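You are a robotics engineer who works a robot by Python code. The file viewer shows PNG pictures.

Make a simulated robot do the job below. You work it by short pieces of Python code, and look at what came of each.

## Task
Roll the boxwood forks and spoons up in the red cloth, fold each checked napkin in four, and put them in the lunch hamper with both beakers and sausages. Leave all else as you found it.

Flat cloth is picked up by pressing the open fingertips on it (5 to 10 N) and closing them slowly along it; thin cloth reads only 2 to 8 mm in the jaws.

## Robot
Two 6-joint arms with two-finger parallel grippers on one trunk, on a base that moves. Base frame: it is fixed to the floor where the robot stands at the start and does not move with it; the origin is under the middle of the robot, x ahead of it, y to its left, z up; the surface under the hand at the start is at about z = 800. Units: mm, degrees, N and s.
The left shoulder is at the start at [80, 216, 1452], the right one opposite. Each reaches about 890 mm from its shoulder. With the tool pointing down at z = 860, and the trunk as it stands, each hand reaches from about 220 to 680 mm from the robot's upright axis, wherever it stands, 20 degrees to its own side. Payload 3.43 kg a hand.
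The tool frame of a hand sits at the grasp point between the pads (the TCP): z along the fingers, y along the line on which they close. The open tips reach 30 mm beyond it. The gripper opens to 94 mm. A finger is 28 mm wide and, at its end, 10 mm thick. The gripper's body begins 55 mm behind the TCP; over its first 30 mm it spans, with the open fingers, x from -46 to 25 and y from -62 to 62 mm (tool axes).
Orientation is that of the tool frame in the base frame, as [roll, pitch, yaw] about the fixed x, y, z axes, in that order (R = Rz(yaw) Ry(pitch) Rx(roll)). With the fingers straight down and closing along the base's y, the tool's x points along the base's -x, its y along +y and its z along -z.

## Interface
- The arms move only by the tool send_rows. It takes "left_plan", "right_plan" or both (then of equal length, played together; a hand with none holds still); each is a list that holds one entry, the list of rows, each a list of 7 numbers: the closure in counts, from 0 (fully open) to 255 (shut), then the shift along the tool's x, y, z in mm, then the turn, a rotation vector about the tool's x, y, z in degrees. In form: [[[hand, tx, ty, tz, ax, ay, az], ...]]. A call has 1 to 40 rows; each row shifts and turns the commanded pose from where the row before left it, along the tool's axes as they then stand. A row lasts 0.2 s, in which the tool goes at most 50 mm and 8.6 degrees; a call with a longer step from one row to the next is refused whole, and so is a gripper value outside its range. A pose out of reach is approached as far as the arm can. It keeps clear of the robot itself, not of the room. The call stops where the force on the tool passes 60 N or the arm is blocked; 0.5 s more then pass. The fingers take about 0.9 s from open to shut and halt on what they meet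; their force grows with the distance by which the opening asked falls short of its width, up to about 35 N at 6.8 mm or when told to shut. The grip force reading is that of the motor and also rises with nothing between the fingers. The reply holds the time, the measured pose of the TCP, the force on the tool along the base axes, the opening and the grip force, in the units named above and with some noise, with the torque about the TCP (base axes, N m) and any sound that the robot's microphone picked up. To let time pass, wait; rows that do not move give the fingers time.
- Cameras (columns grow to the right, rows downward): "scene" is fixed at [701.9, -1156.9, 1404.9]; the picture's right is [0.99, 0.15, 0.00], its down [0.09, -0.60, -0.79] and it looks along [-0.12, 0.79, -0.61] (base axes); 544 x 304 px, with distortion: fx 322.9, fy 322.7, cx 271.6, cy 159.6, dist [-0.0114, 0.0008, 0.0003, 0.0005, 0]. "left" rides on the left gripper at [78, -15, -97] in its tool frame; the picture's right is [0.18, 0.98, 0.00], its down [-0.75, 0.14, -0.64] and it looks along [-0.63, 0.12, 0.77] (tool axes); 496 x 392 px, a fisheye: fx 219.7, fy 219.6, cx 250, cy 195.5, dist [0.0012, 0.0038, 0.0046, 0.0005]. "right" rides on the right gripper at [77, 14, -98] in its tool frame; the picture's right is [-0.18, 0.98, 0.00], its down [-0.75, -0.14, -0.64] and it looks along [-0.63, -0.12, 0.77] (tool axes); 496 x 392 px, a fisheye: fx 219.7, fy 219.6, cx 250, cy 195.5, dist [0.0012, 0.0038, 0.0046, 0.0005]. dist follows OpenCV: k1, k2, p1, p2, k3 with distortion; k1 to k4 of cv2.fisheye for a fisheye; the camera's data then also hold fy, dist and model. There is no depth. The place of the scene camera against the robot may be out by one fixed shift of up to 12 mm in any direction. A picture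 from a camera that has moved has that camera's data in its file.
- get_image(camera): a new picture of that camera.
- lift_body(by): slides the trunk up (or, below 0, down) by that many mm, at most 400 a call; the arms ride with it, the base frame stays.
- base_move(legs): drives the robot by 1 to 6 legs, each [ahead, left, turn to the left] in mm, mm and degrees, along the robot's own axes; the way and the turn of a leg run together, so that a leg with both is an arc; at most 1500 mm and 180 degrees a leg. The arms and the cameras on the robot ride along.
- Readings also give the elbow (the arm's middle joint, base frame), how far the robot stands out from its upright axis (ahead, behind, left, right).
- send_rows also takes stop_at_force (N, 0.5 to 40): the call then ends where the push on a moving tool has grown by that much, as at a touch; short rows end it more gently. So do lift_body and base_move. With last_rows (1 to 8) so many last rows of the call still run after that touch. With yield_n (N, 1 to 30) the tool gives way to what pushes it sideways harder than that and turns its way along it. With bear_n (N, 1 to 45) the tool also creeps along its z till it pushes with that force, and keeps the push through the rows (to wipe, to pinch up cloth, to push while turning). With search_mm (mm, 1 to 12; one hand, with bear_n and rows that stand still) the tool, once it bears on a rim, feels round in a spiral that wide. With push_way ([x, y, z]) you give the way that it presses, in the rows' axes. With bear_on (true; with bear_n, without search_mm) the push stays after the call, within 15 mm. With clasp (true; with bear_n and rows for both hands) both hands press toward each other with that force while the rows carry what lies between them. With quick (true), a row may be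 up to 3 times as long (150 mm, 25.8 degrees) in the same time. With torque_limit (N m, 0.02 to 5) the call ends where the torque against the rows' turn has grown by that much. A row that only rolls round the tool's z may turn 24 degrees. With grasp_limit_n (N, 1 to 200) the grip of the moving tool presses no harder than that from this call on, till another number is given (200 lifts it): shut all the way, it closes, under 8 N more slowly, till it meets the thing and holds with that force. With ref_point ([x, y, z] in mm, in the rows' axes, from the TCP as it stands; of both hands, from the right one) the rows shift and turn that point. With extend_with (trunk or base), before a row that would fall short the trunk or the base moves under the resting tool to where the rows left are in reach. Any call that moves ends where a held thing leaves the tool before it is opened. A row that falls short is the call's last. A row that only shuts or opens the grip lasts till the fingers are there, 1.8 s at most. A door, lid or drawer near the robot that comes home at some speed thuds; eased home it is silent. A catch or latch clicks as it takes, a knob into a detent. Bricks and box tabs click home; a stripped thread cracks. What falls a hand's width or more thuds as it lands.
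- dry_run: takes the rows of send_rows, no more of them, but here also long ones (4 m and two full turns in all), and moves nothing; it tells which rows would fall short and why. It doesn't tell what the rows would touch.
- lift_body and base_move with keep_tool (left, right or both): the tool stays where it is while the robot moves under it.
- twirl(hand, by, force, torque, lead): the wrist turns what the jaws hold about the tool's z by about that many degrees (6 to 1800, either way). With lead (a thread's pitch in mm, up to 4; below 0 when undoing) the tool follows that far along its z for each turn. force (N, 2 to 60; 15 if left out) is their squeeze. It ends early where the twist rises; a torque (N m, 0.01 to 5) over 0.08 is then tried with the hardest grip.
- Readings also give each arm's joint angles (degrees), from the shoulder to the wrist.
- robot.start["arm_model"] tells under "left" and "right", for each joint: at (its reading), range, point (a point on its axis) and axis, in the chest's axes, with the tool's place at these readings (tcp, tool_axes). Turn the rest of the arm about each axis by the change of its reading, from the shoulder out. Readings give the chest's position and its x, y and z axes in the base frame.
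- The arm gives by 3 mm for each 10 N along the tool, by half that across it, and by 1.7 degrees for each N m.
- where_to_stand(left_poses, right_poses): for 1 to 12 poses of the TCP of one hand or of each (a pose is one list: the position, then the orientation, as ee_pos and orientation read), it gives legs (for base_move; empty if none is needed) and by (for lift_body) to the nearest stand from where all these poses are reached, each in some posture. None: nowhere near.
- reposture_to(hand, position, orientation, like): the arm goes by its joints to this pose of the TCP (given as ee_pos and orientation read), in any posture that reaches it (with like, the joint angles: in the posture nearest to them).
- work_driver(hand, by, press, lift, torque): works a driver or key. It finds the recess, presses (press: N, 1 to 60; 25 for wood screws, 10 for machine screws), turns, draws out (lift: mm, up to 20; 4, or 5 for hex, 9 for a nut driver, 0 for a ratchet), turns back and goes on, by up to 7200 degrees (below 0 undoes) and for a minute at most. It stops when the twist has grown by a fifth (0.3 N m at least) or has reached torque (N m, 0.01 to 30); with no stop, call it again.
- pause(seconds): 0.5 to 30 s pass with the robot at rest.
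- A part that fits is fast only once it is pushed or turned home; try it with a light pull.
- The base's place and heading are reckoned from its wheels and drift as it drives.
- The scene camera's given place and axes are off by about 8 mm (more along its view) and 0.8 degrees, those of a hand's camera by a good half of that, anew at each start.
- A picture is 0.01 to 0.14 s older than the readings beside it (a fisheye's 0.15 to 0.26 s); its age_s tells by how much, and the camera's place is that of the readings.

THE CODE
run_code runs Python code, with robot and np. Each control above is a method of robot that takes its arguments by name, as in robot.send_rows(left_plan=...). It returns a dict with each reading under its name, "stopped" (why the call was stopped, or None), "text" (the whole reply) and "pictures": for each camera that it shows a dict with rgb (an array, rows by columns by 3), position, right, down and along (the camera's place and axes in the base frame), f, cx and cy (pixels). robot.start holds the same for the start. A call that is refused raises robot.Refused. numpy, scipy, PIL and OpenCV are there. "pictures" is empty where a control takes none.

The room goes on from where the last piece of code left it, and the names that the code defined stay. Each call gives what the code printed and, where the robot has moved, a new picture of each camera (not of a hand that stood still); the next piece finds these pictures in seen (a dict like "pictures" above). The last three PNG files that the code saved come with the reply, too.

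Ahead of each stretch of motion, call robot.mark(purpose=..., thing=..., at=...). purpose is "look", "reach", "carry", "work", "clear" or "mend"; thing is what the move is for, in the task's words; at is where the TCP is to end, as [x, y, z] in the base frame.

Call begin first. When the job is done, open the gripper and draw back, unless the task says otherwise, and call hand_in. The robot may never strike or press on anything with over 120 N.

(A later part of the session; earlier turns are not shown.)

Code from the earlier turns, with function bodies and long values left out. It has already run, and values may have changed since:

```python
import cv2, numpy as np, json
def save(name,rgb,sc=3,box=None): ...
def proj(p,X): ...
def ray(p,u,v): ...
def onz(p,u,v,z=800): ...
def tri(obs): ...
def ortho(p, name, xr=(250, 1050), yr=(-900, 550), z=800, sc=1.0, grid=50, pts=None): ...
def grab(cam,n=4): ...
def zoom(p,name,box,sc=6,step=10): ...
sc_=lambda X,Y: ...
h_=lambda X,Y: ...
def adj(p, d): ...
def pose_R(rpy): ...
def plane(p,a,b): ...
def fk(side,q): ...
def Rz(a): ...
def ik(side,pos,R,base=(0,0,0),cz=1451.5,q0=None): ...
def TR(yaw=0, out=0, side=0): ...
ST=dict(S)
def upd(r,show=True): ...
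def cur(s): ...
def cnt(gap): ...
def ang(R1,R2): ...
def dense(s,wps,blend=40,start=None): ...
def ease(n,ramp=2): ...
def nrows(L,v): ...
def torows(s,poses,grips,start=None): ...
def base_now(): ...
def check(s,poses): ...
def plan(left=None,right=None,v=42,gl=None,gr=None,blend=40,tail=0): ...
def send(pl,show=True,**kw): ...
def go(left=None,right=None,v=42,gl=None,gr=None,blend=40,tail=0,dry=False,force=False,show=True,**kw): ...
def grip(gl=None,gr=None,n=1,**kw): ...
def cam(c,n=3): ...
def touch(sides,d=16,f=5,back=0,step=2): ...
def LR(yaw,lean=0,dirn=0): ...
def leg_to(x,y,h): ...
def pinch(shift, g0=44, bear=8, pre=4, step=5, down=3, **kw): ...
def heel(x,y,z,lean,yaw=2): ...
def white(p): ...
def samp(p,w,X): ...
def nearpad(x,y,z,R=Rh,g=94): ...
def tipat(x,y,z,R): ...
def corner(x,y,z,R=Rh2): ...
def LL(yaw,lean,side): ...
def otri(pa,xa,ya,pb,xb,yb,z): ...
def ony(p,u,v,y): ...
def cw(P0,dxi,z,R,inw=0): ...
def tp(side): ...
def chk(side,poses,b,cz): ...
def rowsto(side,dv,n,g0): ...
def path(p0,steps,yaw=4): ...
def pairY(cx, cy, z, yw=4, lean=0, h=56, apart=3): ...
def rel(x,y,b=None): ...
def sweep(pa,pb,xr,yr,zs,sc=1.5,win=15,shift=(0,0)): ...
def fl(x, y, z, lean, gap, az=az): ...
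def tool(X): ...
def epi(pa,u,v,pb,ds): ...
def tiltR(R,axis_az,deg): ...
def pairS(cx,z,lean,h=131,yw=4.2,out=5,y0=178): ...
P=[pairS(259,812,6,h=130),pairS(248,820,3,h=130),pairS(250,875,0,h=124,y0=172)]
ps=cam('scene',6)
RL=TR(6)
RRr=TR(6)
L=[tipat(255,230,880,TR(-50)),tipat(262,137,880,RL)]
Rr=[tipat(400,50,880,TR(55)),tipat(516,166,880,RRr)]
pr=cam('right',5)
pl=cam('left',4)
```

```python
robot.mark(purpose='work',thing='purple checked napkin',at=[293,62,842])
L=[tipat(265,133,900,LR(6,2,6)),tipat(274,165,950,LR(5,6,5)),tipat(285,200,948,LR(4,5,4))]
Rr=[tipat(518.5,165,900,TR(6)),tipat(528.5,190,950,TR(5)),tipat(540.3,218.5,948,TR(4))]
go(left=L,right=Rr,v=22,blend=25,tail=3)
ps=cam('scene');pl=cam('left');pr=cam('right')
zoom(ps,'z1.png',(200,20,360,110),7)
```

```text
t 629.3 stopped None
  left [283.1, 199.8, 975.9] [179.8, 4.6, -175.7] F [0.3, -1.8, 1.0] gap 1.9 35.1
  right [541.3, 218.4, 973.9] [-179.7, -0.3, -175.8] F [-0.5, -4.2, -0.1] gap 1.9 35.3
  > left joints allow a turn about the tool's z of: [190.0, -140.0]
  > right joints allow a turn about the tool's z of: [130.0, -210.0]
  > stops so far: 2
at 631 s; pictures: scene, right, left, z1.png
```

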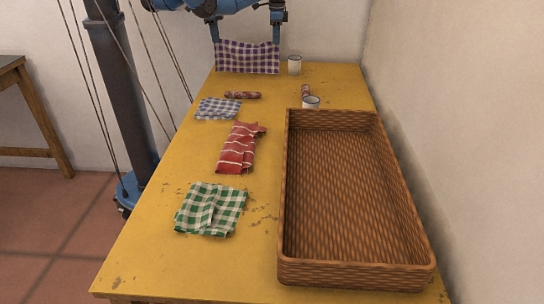

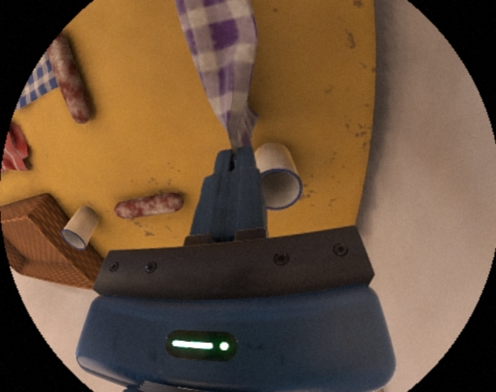

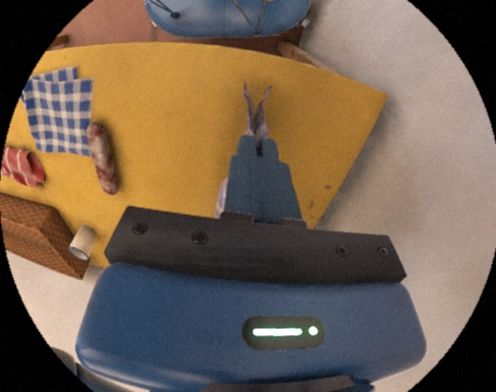

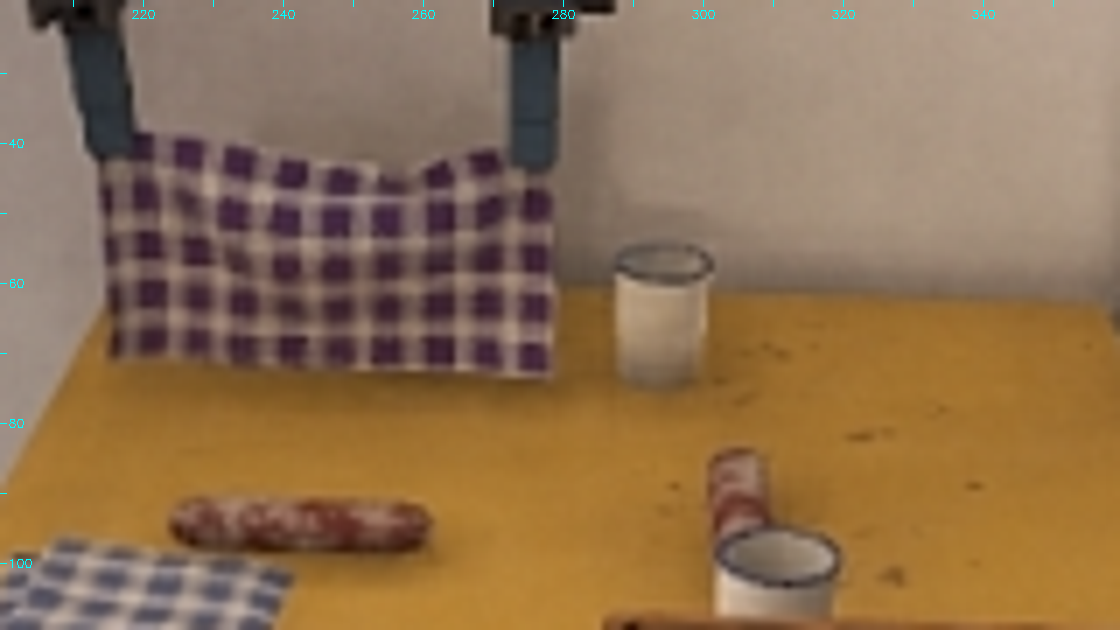

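```python
stL=[(4,934,0),(22,915,2),(72,864,5),(118,822,7),(134,812,7)]; stR=[(4,934,0),(22,915,3),(72,864,10),(118,822,15),(134,811,16)]
go(left=path((284,200),stL),right=path((541.8,218.6),stR),v=20,blend=15,dry=True)
r=go(left=path((284,200),stL),right=path((541.8,218.6),stR),v=20,blend=15,tail=1)
ps=cam('scene');pl=cam('left');pr=cam('right')
zoom(ps,'z1.png',(190,30,350,120),7)
ortho(pl,'ol.png',(200,450),(0,300),800,3,25)
ortho(pr,'or.png',(350,680),(0,300),800,3,25)
```

```text
ik left worst 0 [-58.1  -4.3   0.   96.6  -4.5 -97.6  49.5] elbow z 1069.0 rows 13
ik right worst 0 [-10.7  12.8   0.   74.5  15.3 -82.3  17.6] elbow z 1088.0 rows 13
every row is in reach
t 633.5 stopped None
  left [293.1, 62.5, 841.9] [173.2, 0.1, -176.1] F [2.6, 0.5, 1.9] gap 1.9 34.8
  right [550.7, 76.9, 838.7] [164.1, -0.2, -176.2] F [-0.3, -3.4, 0.6] gap 1.9 35.4
  > left joints allow a turn about the tool's z of: [220.0, -120.0]
  > right joints allow a turn about the tool's z of: [150.0, -190.0]
  > stops so far: 2
at 634 s; pictures: scene, right, left, z1.png, ol.png, or.png
```

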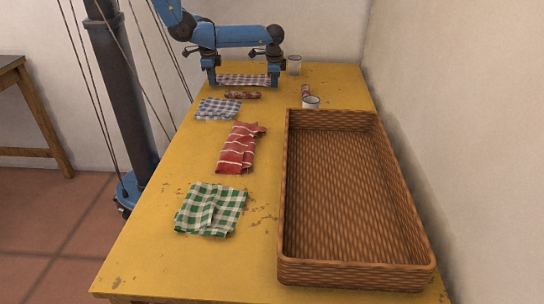

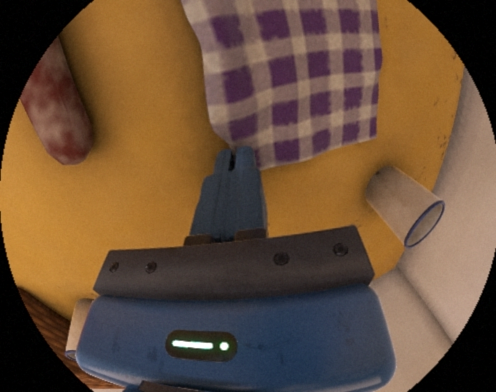

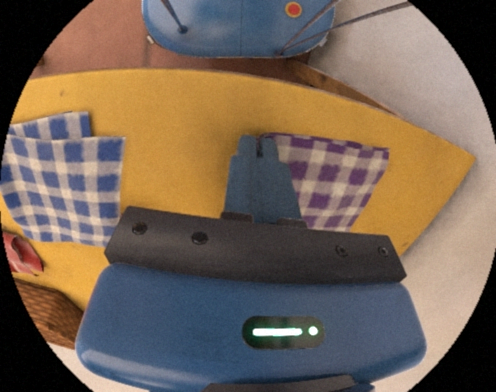

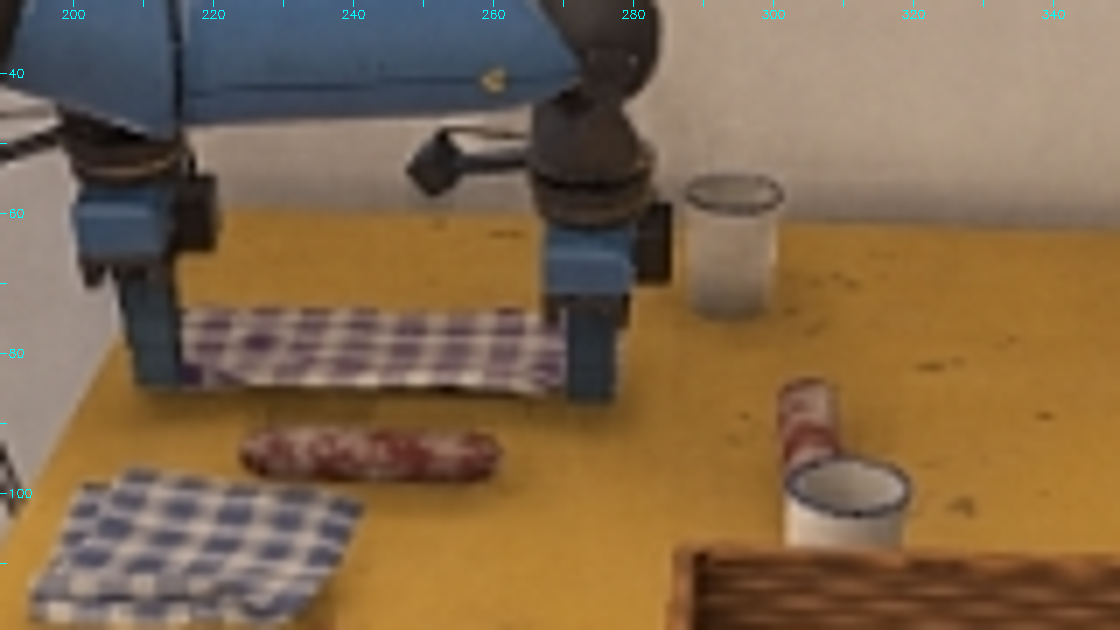

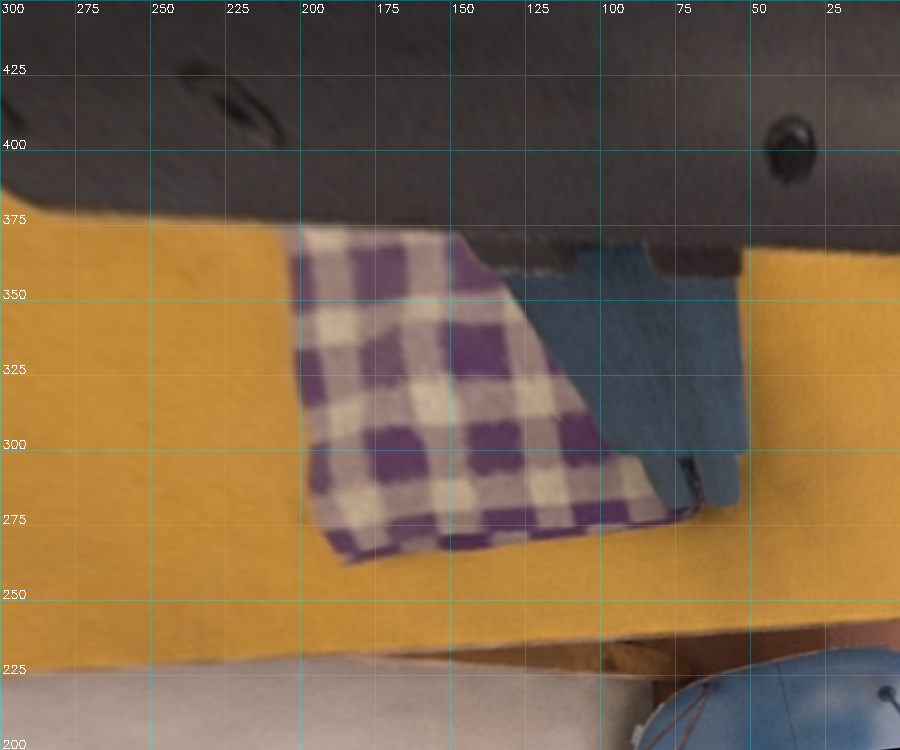

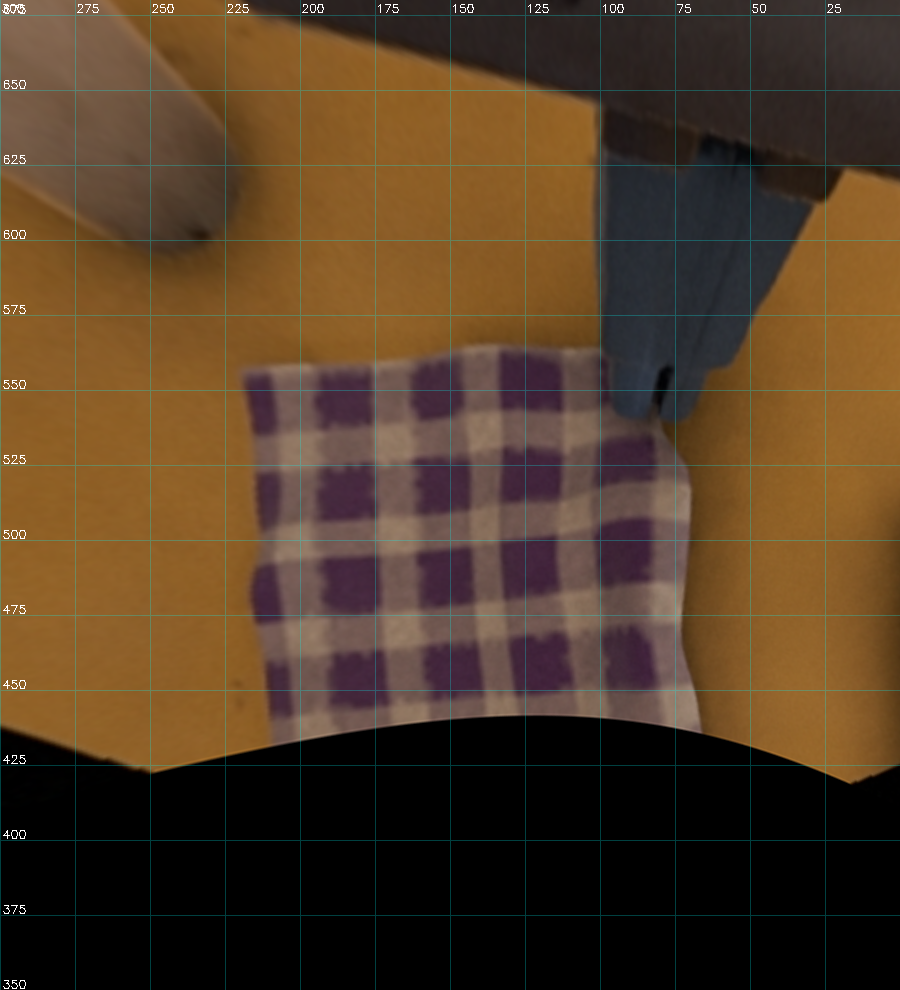

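```python
robot.mark(purpose='clear',thing='purple checked napkin',at=[296,40,880])
grip(cnt(20),cnt(20),n=2,show=False)
L=path((284,200),[(148,812,3),(160,820,0),(162,850,0)]); Rr=path((541.8,218.6),[(148,811,14),(160,820,10),(162,850,5)])
go(left=L,right=Rr,v=14,blend=8,show=False)
robot.mark(purpose='reach',thing='purple checked napkin',at=[411,189,842])
yw=4.6
RL=LR(-90+yw,3,-90+yw); RRr=LR(90+yw,3,90+yw)
pL=(411,189.5); pR=(420,78)
L=[tipat(345,150,865,TR(-35)),tipat(405,197,845,RL),tipat(*pL,825,RL),tipat(*pL,812,RL)]
Rr=[tipat(512,47,865,TR(40)),tipat(437,66,850,RRr),tipat(*pR,828,RRr),tipat(*pR,812,RRr)]
go(left=L,right=Rr,v=36,gl=cnt(52),gr=cnt(52),blend=20,dry=True)
go(left=L,right=Rr,v=36,gl=cnt(52),gr=cnt(52),blend=20,tail=1)
ps=cam('scene');pl=cam('left');pr=cam('right')
ortho(pl,'ol.png',(230,620),(0,300),803,2.5,25)
ortho(pr,'or.png',(230,620),(0,300),803,2.5,25)
```

```text
ik left worst 0 [-24.   -0.8   0.   93.2   2.9 -91.5 -73.5] elbow z 1069.0 rows 17
ik right worst 0 [-26.9  -2.6   0.   95.1   2.5 -90.8 -55.4] elbow z 1070.0 rows 17
every row is in reach
t 640.2 stopped None
  left [410.8, 190.9, 841.4] [-180.0, 3.0, 94.6] F [1.9, -0.2, 2.8] gap 51.8 0.0
  right [420.7, 75.8, 842.8] [179.9, 2.8, -85.5] F [-0.6, -2.7, 2.5] gap 51.8 0.3
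  > left joints allow a turn about the tool's z of: [90.0, -240.0]
  > right joints allow a turn about the tool's z of: [220.0, -110.0]
  > stops so far: 2
at 640 s; pictures: scene, right, left, ol.png, or.png
```

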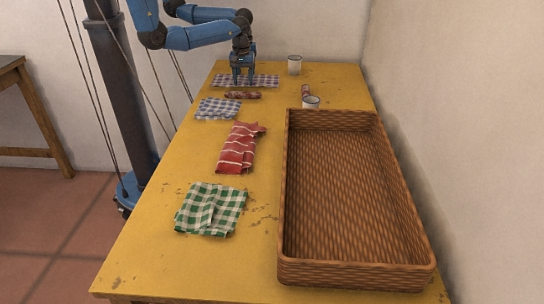

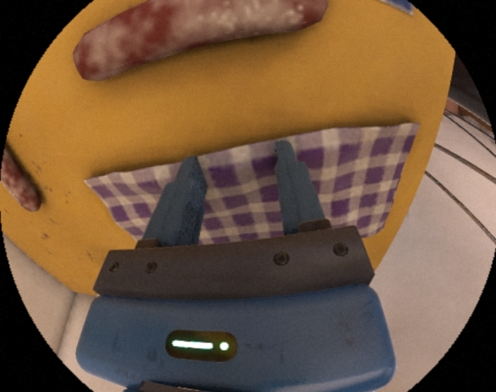

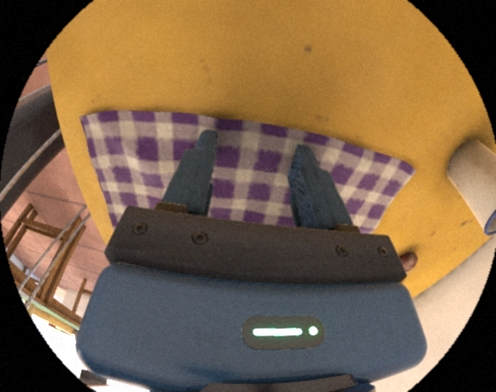

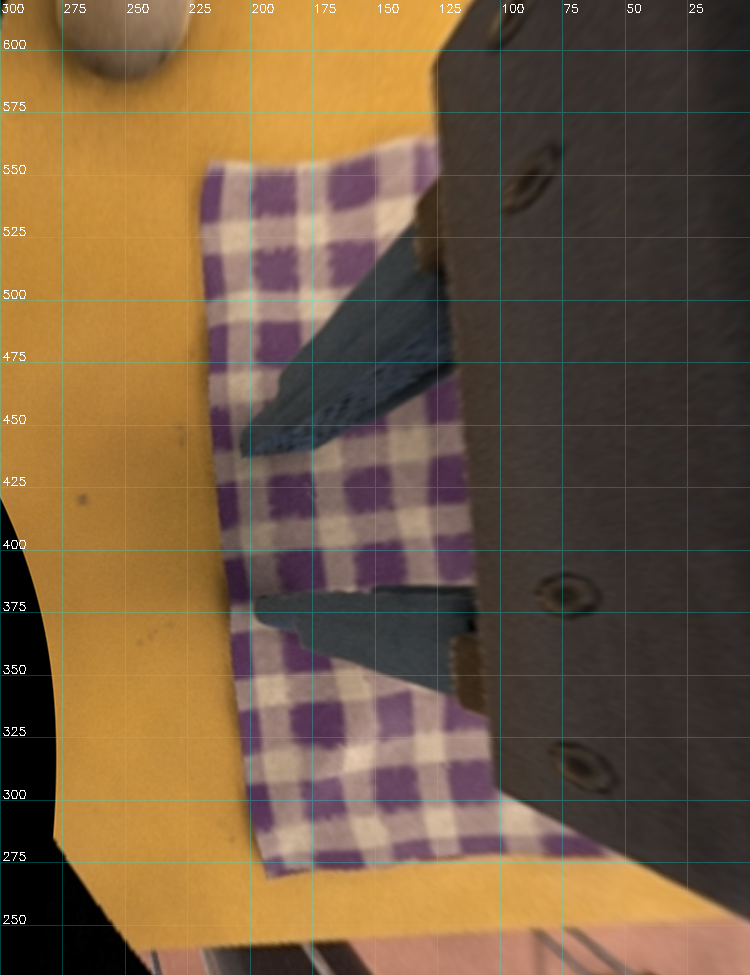

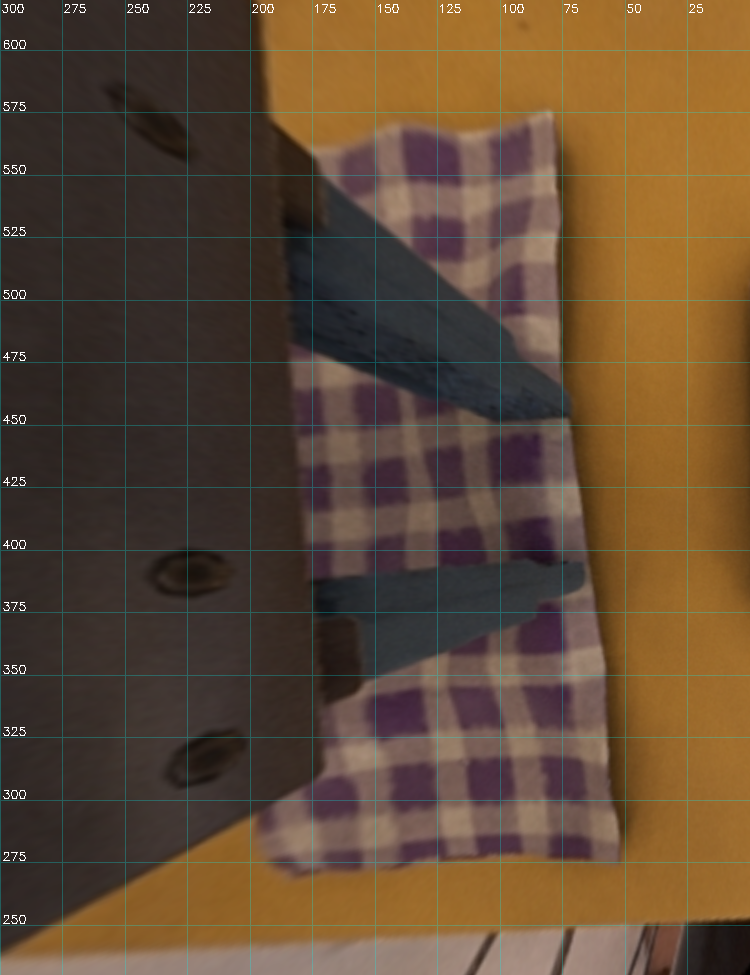

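```python
go(left=[tipat(412.5,196,809,RL)],right=[tipat(423,84.5,809,RRr)],v=10,show=False)
pinch({'left':(0,0),'right':(0,0)},g0=52,bear=8,step=4.8,down=4)
print(tp('left'),tp('right'))
pl=cam('left');pr=cam('right')
zoom(pl,'zl.png',(60,60,440,260),3);zoom(pr,'zr.png',(60,90,440,290),3)
```

```text
t 650.0 stopped None
  left [412.6, 197.0, 831.9] [179.9, 2.8, 94.7] F [1.3, 0.3, 8.2] gap 1.9 34.1
  right [422.1, 83.9, 831.7] [-179.8, 3.0, -85.3] F [0.2, -2.9, 8.5] gap 3.2 7.9
  > left joints allow a turn about the tool's z of: [90.0, -240.0]
  > right joints allow a turn about the tool's z of: [220.0, -110.0]
  > stops so far: 2
[412.77226392 195.54372731 801.93586152] [422.07571829  85.47337015 801.74129648]
at 650 s; pictures: scene, right, left, zl.png, zr.png
```

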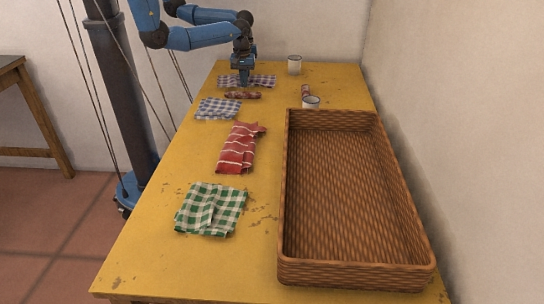

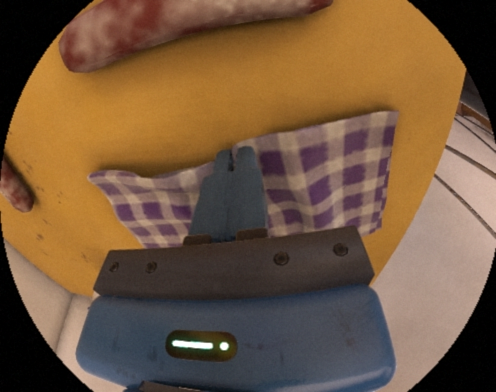

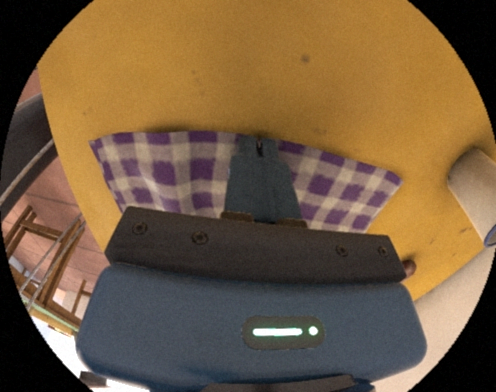

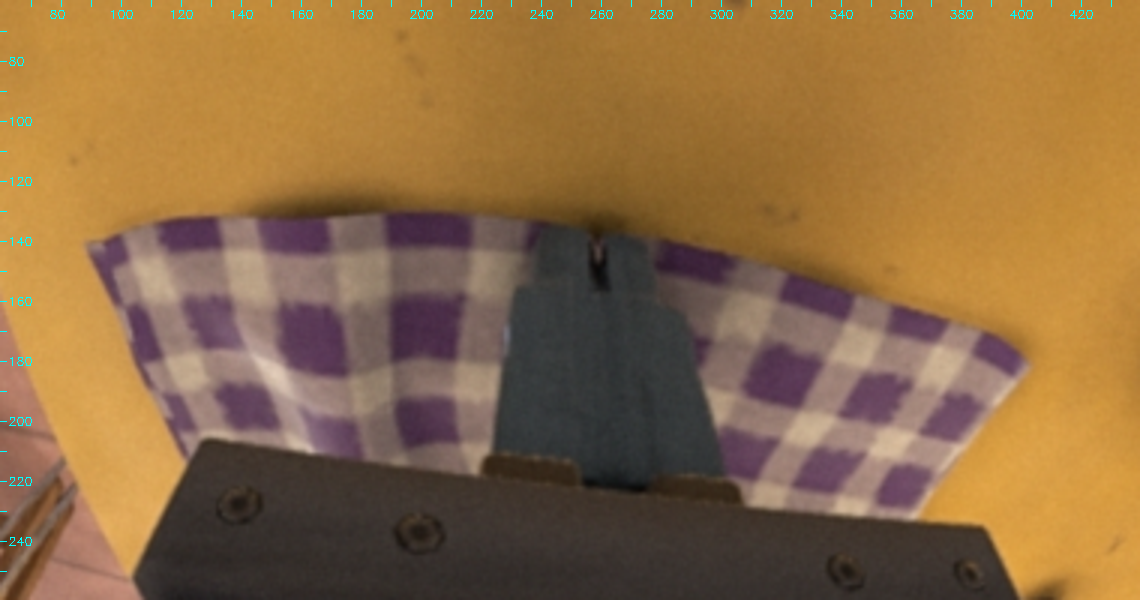

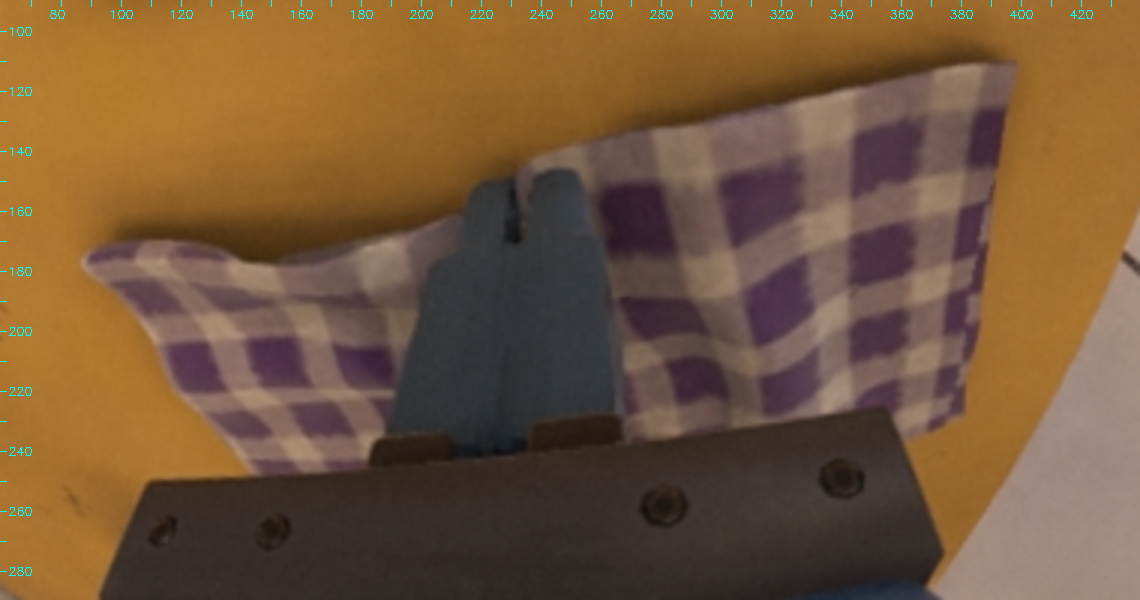

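```python
def HP(u,w):
    a=np.radians(4.2); return np.array([641,-238.])+u*np.array([np.cos(a),np.sin(a)])+w*np.array([np.sin(a),-np.cos(a)])
def napseq(w,h=56):
    return [pairY(*HP(u,w),z,4.2,ln,h=h) for u,z,ln in [(-65,975,32),(20,950,28),(90,885,24),(135,832,22),(165,820,20),(188,824,22)]]
for w,b in ((165,[112,-440,4.2]),(320,[110,-530,-2]),(470,[105,-535,-12]),(470,[105,-535,-20])):
  for cz in (1280,1310):
    P=napseq(w); print(w,b,cz,'\n ',chk('left',[p[0] for p in P],b,cz),'\n ',chk('right',[p[1] for p in P],b,cz), ik('left',*P[0][0],b,cz,ST['left_joint angles'])[2])
P=[pairY(*HP(u,330),z,4.2,ln,h=125,apart=0) for u,z,ln in [(100,930,25),(212,900,28),(212,828,28)]]
for cz in (1280,1310): print('roll',chk('left',[p[0] for p in P],[110,-530,-3],cz),chk('right',[p[1] for p in P],[110,-530,-3],cz))
for cz in (1280,1310,1340):
    P=[pairY(440,-120,802,4,0),pairY(440,-120,802,4,5)]; print('pick',cz,chk('left',[p[0] for p in P],[30,-150,4],cz),chk('left',[p[0] for p in P],[100,-150,4],cz))
```

```text
165 [112, -440, 4.2] 1280 
  [(135, -114, 3.7), (117, -109, 0.0), (95, -96, 0.0), (76, -85, 0.0), (64, -81, 0.0), (58, -77, 0.0)] 
  [(136, -114, 3.8), (117, -109, 0.0), (95, -97, 0.0), (77, -85, 0.0), (64, -81, 0.0), (59, -77, 0.0)] [ 266. -260.  930.]
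165 [112, -440, 4.2] 1310 
  [(133, -109, 0.0), (115, -104, 0.0), (92, -92, 0.0), (72, -80, 0.0), (59, -76, 0.0), (53, -71, 0.0)] 
  [(133, -109, 0.0), (115, -104, 0.0), (92, -92, 0.0), (73, -81, 0.0), (59, -76, 0.0), (53, -71, 0.0)] [ 248. -252.  955.]
320 [110, -530, -2] 1280 
  [(132, -114, 4.8), (114, -109, 0.0), (93, -96, 0.0), (75, -85, 0.0), (62, -81, 0.0), (57, -76, 0.0)] 
  [(134, -113, 0.0), (114, -107, 0.0), (91, -95, 0.0), (71, -83, 0.0), (57, -78, 0.0), (50, -73, 0.0)] [ 290. -380.  934.]
320 [110, -530, -2] 1310 
  [(129, -110, 0.0), (112, -104, 0.0), (90, -92, 0.0), (71, -80, 0.0), (57, -75, 0.0), (51, -71, 0.0)] 
  [(132, -107, 0.0), (112, -102, 0.0), (88, -90, 0.0), (67, -78, 0.0), (51, -72, 0.0), (43, -67, 0.0)] [ 275. -370.  958.]
470 [105, -535, -12] 1280 
  [(118, -114, 2.3), (103, -107, 0.0), (82, -94, 0.0), (64, -82, 0.0), (49, -76, 0.0), (43, -71, 0.0)] 
  [(127, -111, 0.0), (106, -104, 0.0), (80, -91, 0.0), (57, -77, 0.0), (34, -68, 0.0), (23, -59, 3.1)] [ 332. -469.  956.]
470 [105, -535, -12] 1310 
  [(116, -110, 0.0), (101, -103, 0.0), (79, -90, 0.0), (59, -77, 0.0), (43, -70, 0.0), (34, -64, 0.0)] 
  [(125, -106, 0.0), (104, -100, 0.0), (77, -86, 0.0), (51, -72, 0.0), (23, -59, 1.0), (23, -55, 12.1)] [ 322. -457.  978.]
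470 [105, -535, -20] 1280 
  [(124, -114, 9.8), (110, -110, 0.0), (91, -97, 0.0), (74, -86, 0.0), (63, -82, 0.0), (58, -78, 0.0)] 
  [(121, -109, 0.0), (98, -101, 0.0), (71, -86, 0.0), (41, -70, 0.0), (23, -59, 15.7), (23, -55, 27.3)] [ 337. -468.  942.]
470 [105, -535, -20] 1310 
  [(122, -112, 0.0), (108, -105, 0.0), (88, -93, 0.0), (70, -82, 0.0), (57, -77, 0.0), (52, -73, 0.0)] 
  [(119, -104, 0.0), (96, -97, 0.0), (67, -82, 0.0), (32, -62, 0.0), (23, -55, 24.7), (23, -52, 36.4)] [ 331. -459.  968.]
roll [(100, -104, 0.0), (72, -84, 0.0), (63, -73, 0.0)] [(94, -100, 0.0), (60, -78, 0.0), (49, -66, 0.0)]
roll [(98, -99, 0.0), (68, -80, 0.0), (57, -68, 0.0)] [(91, -95, 0.0), (56, -73, 0.0), (42, -60, 0.0)]
pick 1280 [(114, -114, 7.8), (116, -112, 0.0)] [(125, -114, 9.5), (127, -112, 0.0)]
pick 1310 [(109, -111, 0.0), (112, -106, 0.0)] [(120, -111, 0.0), (123, -106, 0.0)]
pick 1340 [(105, -105, 0.0), (108, -101, 0.0)] [(116, -106, 0.0), (118, -101, 0.0)]
at 650 s; pictures: none, as the robot has not moved
```

```python
robot.mark(purpose='work',thing='purple checked napkin',at=[417,140,980])
P=[pairY(417.4,140.5,880,4.7,0,h=55.5),pairY(419,140.5,955,4.7,14,h=55.5)]
go(left=[p[0] for p in P],right=[p[1] for p in P],v=20,tail=2)
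ps=cam('scene');pl=cam('left');pr=cam('right')
zoom(ps,'z1.png',(190,20,330,110),8)
zoom(pl,'zl.png',(150,30,370,230),5);zoom(pr,'zr.png',(130,50,370,250),5)
```

```text
t 652.5 stopped None
  left [407.0, 197.4, 981.6] [166.3, 3.0, 94.0] F [0.6, 0.4, -0.8] gap 1.9 34.1
  right [417.8, 82.5, 981.6] [-166.3, 3.1, -84.7] F [-1.0, -1.5, 0.5] gap 2.9 8.4
  > left joints allow a turn about the tool's z of: [100.0, -240.0]
  > right joints allow a turn about the tool's z of: [220.0, -120.0]
  > stops so far: 2
at 653 s; pictures: scene, right, left, z1.png, zl.png, zr.png
```

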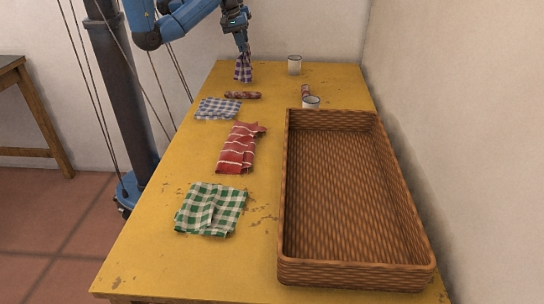

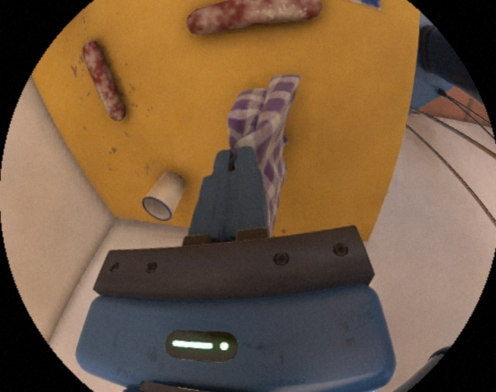

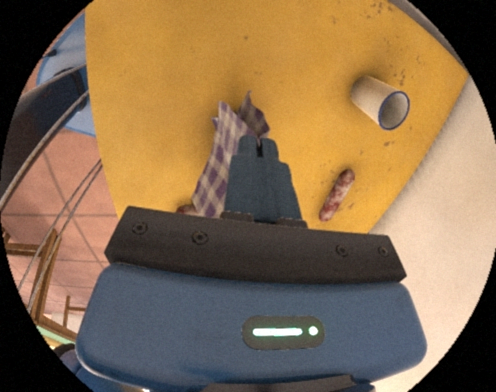

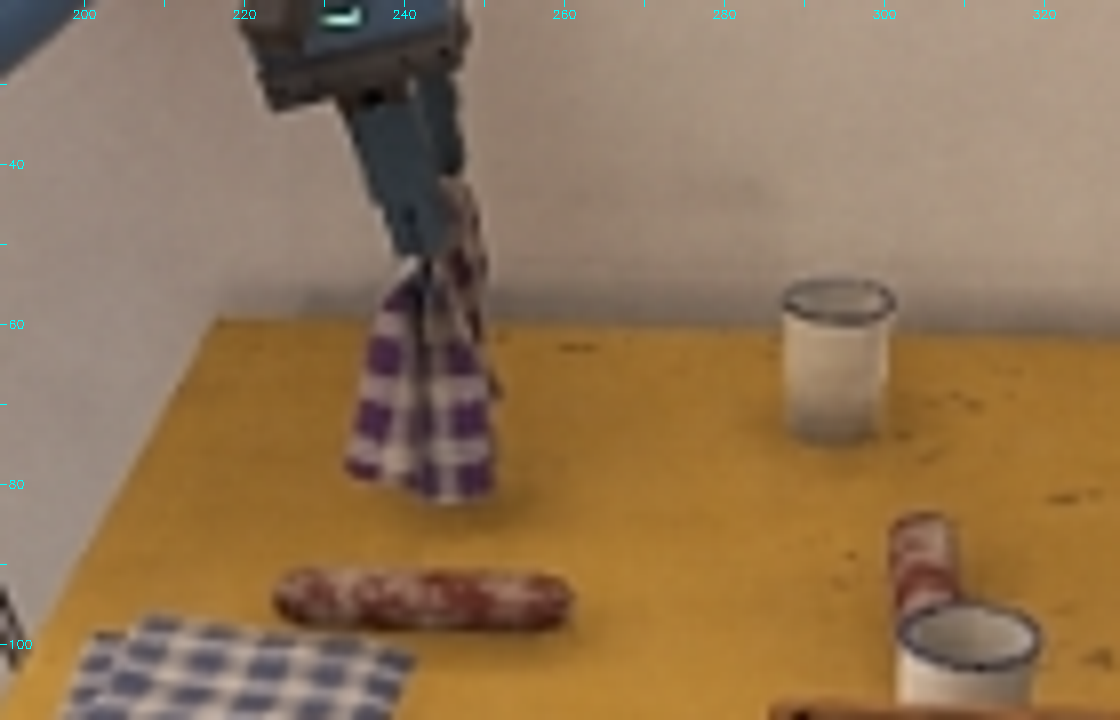

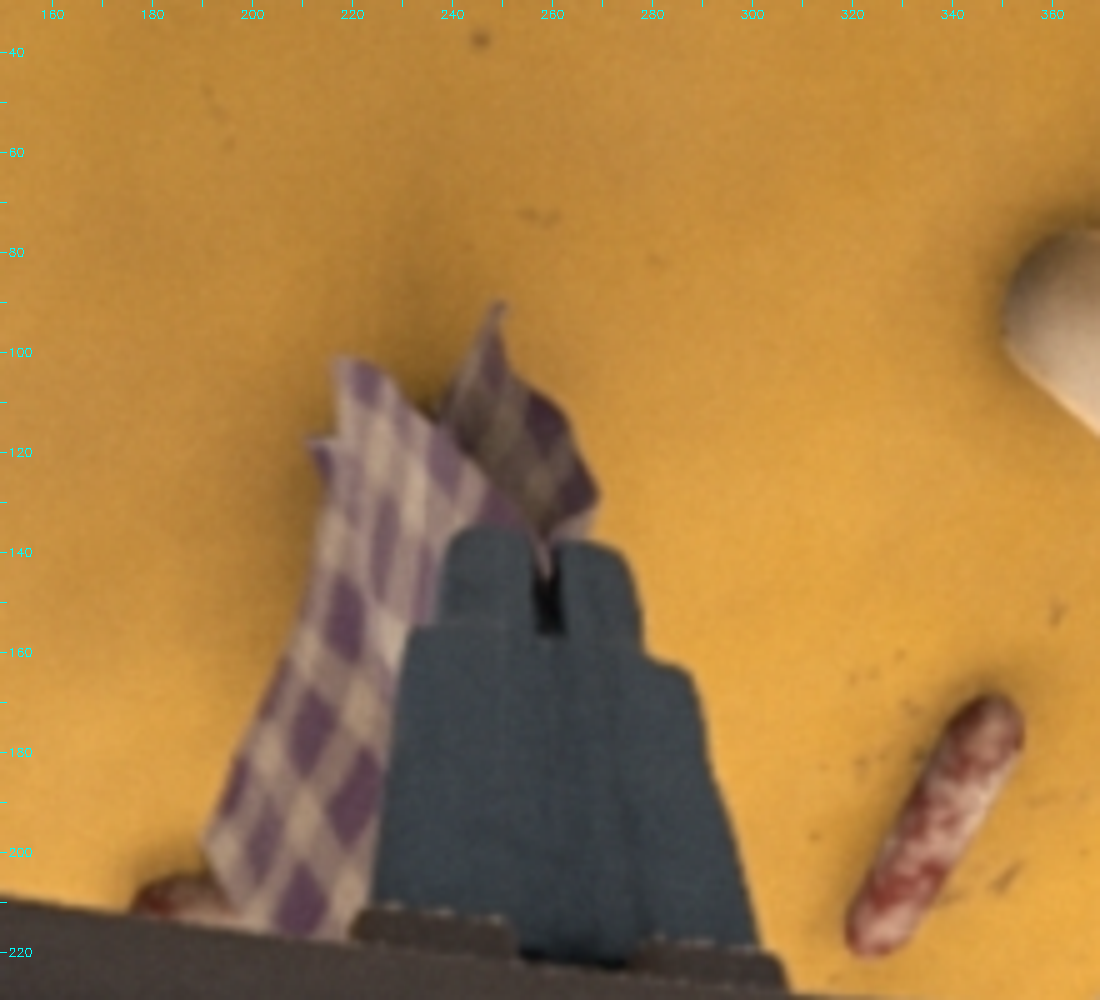

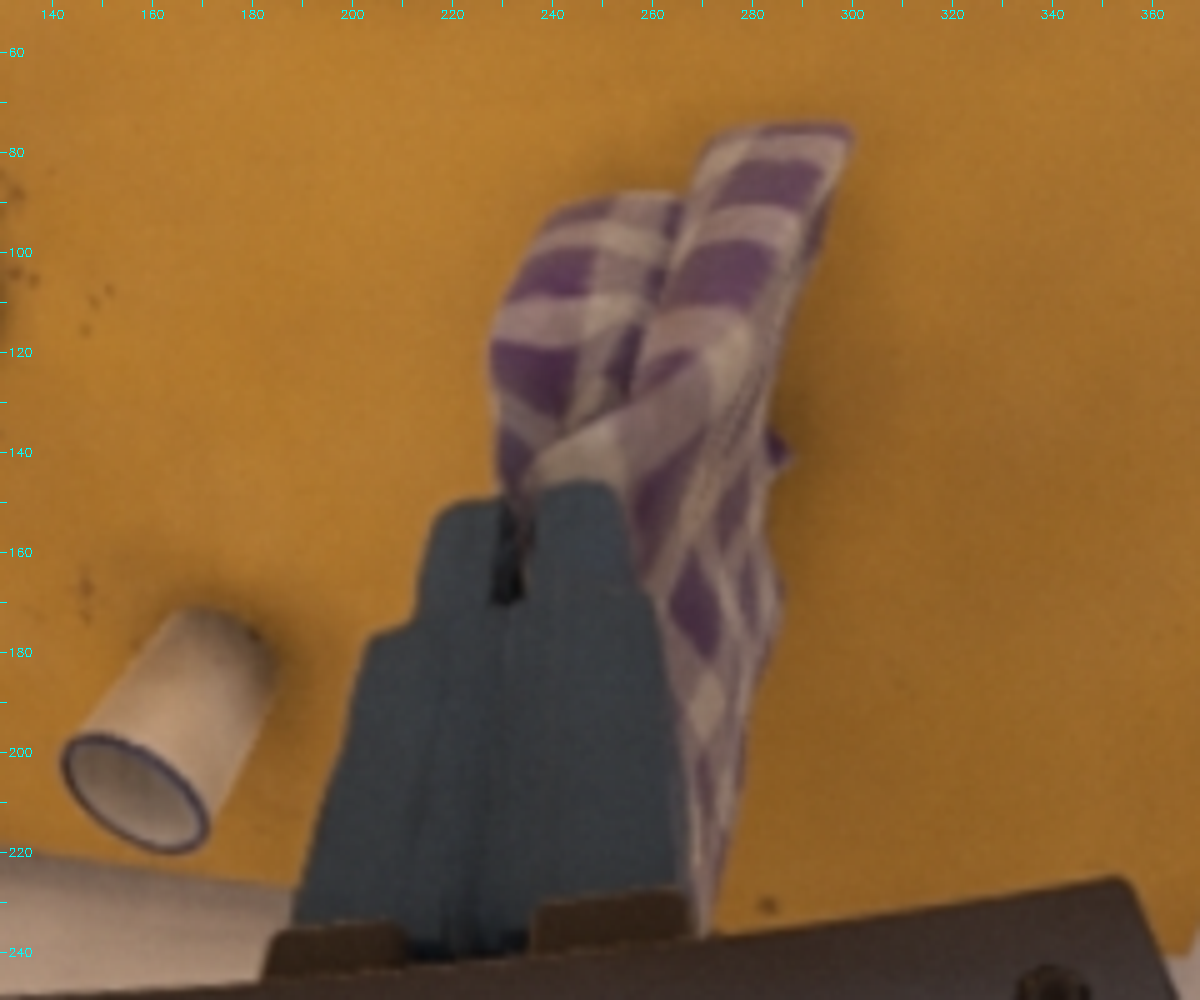

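```python
ps=cam('scene',12);zoom(ps,'z1.png',(222,38,266,90),20)
print(tri([(pr,299,76),(ps,233,78)])); print(tri([(pr,272,78),(ps,240,79.5)])); print(tri([(pr,240,92),(ps,251,81)])); print(tri([(pr,264,88),(ps,243,81.5)]))
print('inner near corner',tri([(pl,212,118),(pr,287,141)]))
print('outer near corner',epi(pl,218,101,pr,(230,250,270,290)))
print('far corner',epi(pl,250,90,ps,(230,250,270,290)))
print('near-right',tri([(pl,191,199),(pr,299,76)]))
```

```text
(array([386.59897002,  47.51045817, 851.13945633]), [array([ 2. , -0.6]), array([ 0.5, -0.1])])
(array([414.27047526,  51.41983284, 844.92887219]), [array([ 1.8, -0.7]), array([ 0.5, -0.2])])
(array([454.73478805,  70.55044992, 832.46741557]), [array([ 0.9, -0.5]), array([ 0.2, -0.1])])
(array([424.48393431,  65.76651705, 831.31144062]), [array([ 3. , -1.3]), array([ 0.8, -0.3])])
inner near corner (array([405.22221857, 154.47341123, 799.67797049]), [array([1.1, 0.1]), array([ 1. , -0.1])])
outer near corner [([398.0, 199.0, 855.0], [289.0, 191.0]), ([401.0, 192.0, 837.0], [289.0, 178.0]), ([404.0, 186.0, 818.0], [288.0, 166.0]), ([407.0, 179.0, 799.0], [287.0, 155.0])]
far corner [([427.0, 217.0, 857.0], [251.0, 62.0]), ([433.0, 212.0, 838.0], [252.0, 66.0]), ([438.0, 207.0, 820.0], [253.0, 71.0]), ([444.0, 202.0, 801.0], [255.0, 75.0])]
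near-right (array([386.96721194,  49.16086881, 846.59662917]), [array([1.2, 0. ]), array([ 1.8, -0.1])])
at 653 s; pictures: z1.png
```

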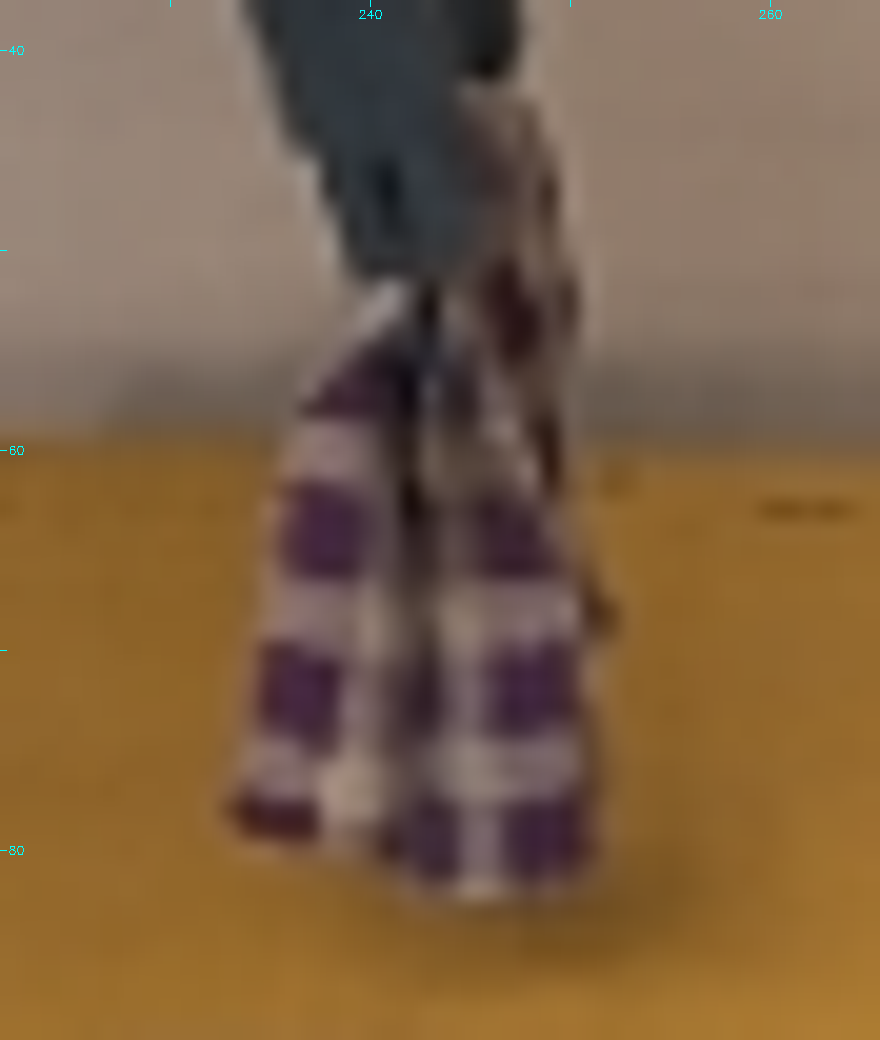

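```python
pl=cam('left',20);pr=cam('right',20)
def bright(p,g=0.6):
    q=dict(p); q['rgb']=(255*(p['rgb']/255.)**g).astype(np.uint8); return q
zoom(bright(pl),'zl.png',(200,80,285,165),13)
zoom(bright(pr),'zr.png',(215,65,310,200),9)
```

```text
at 653 s; pictures: zl.png, zr.png
```

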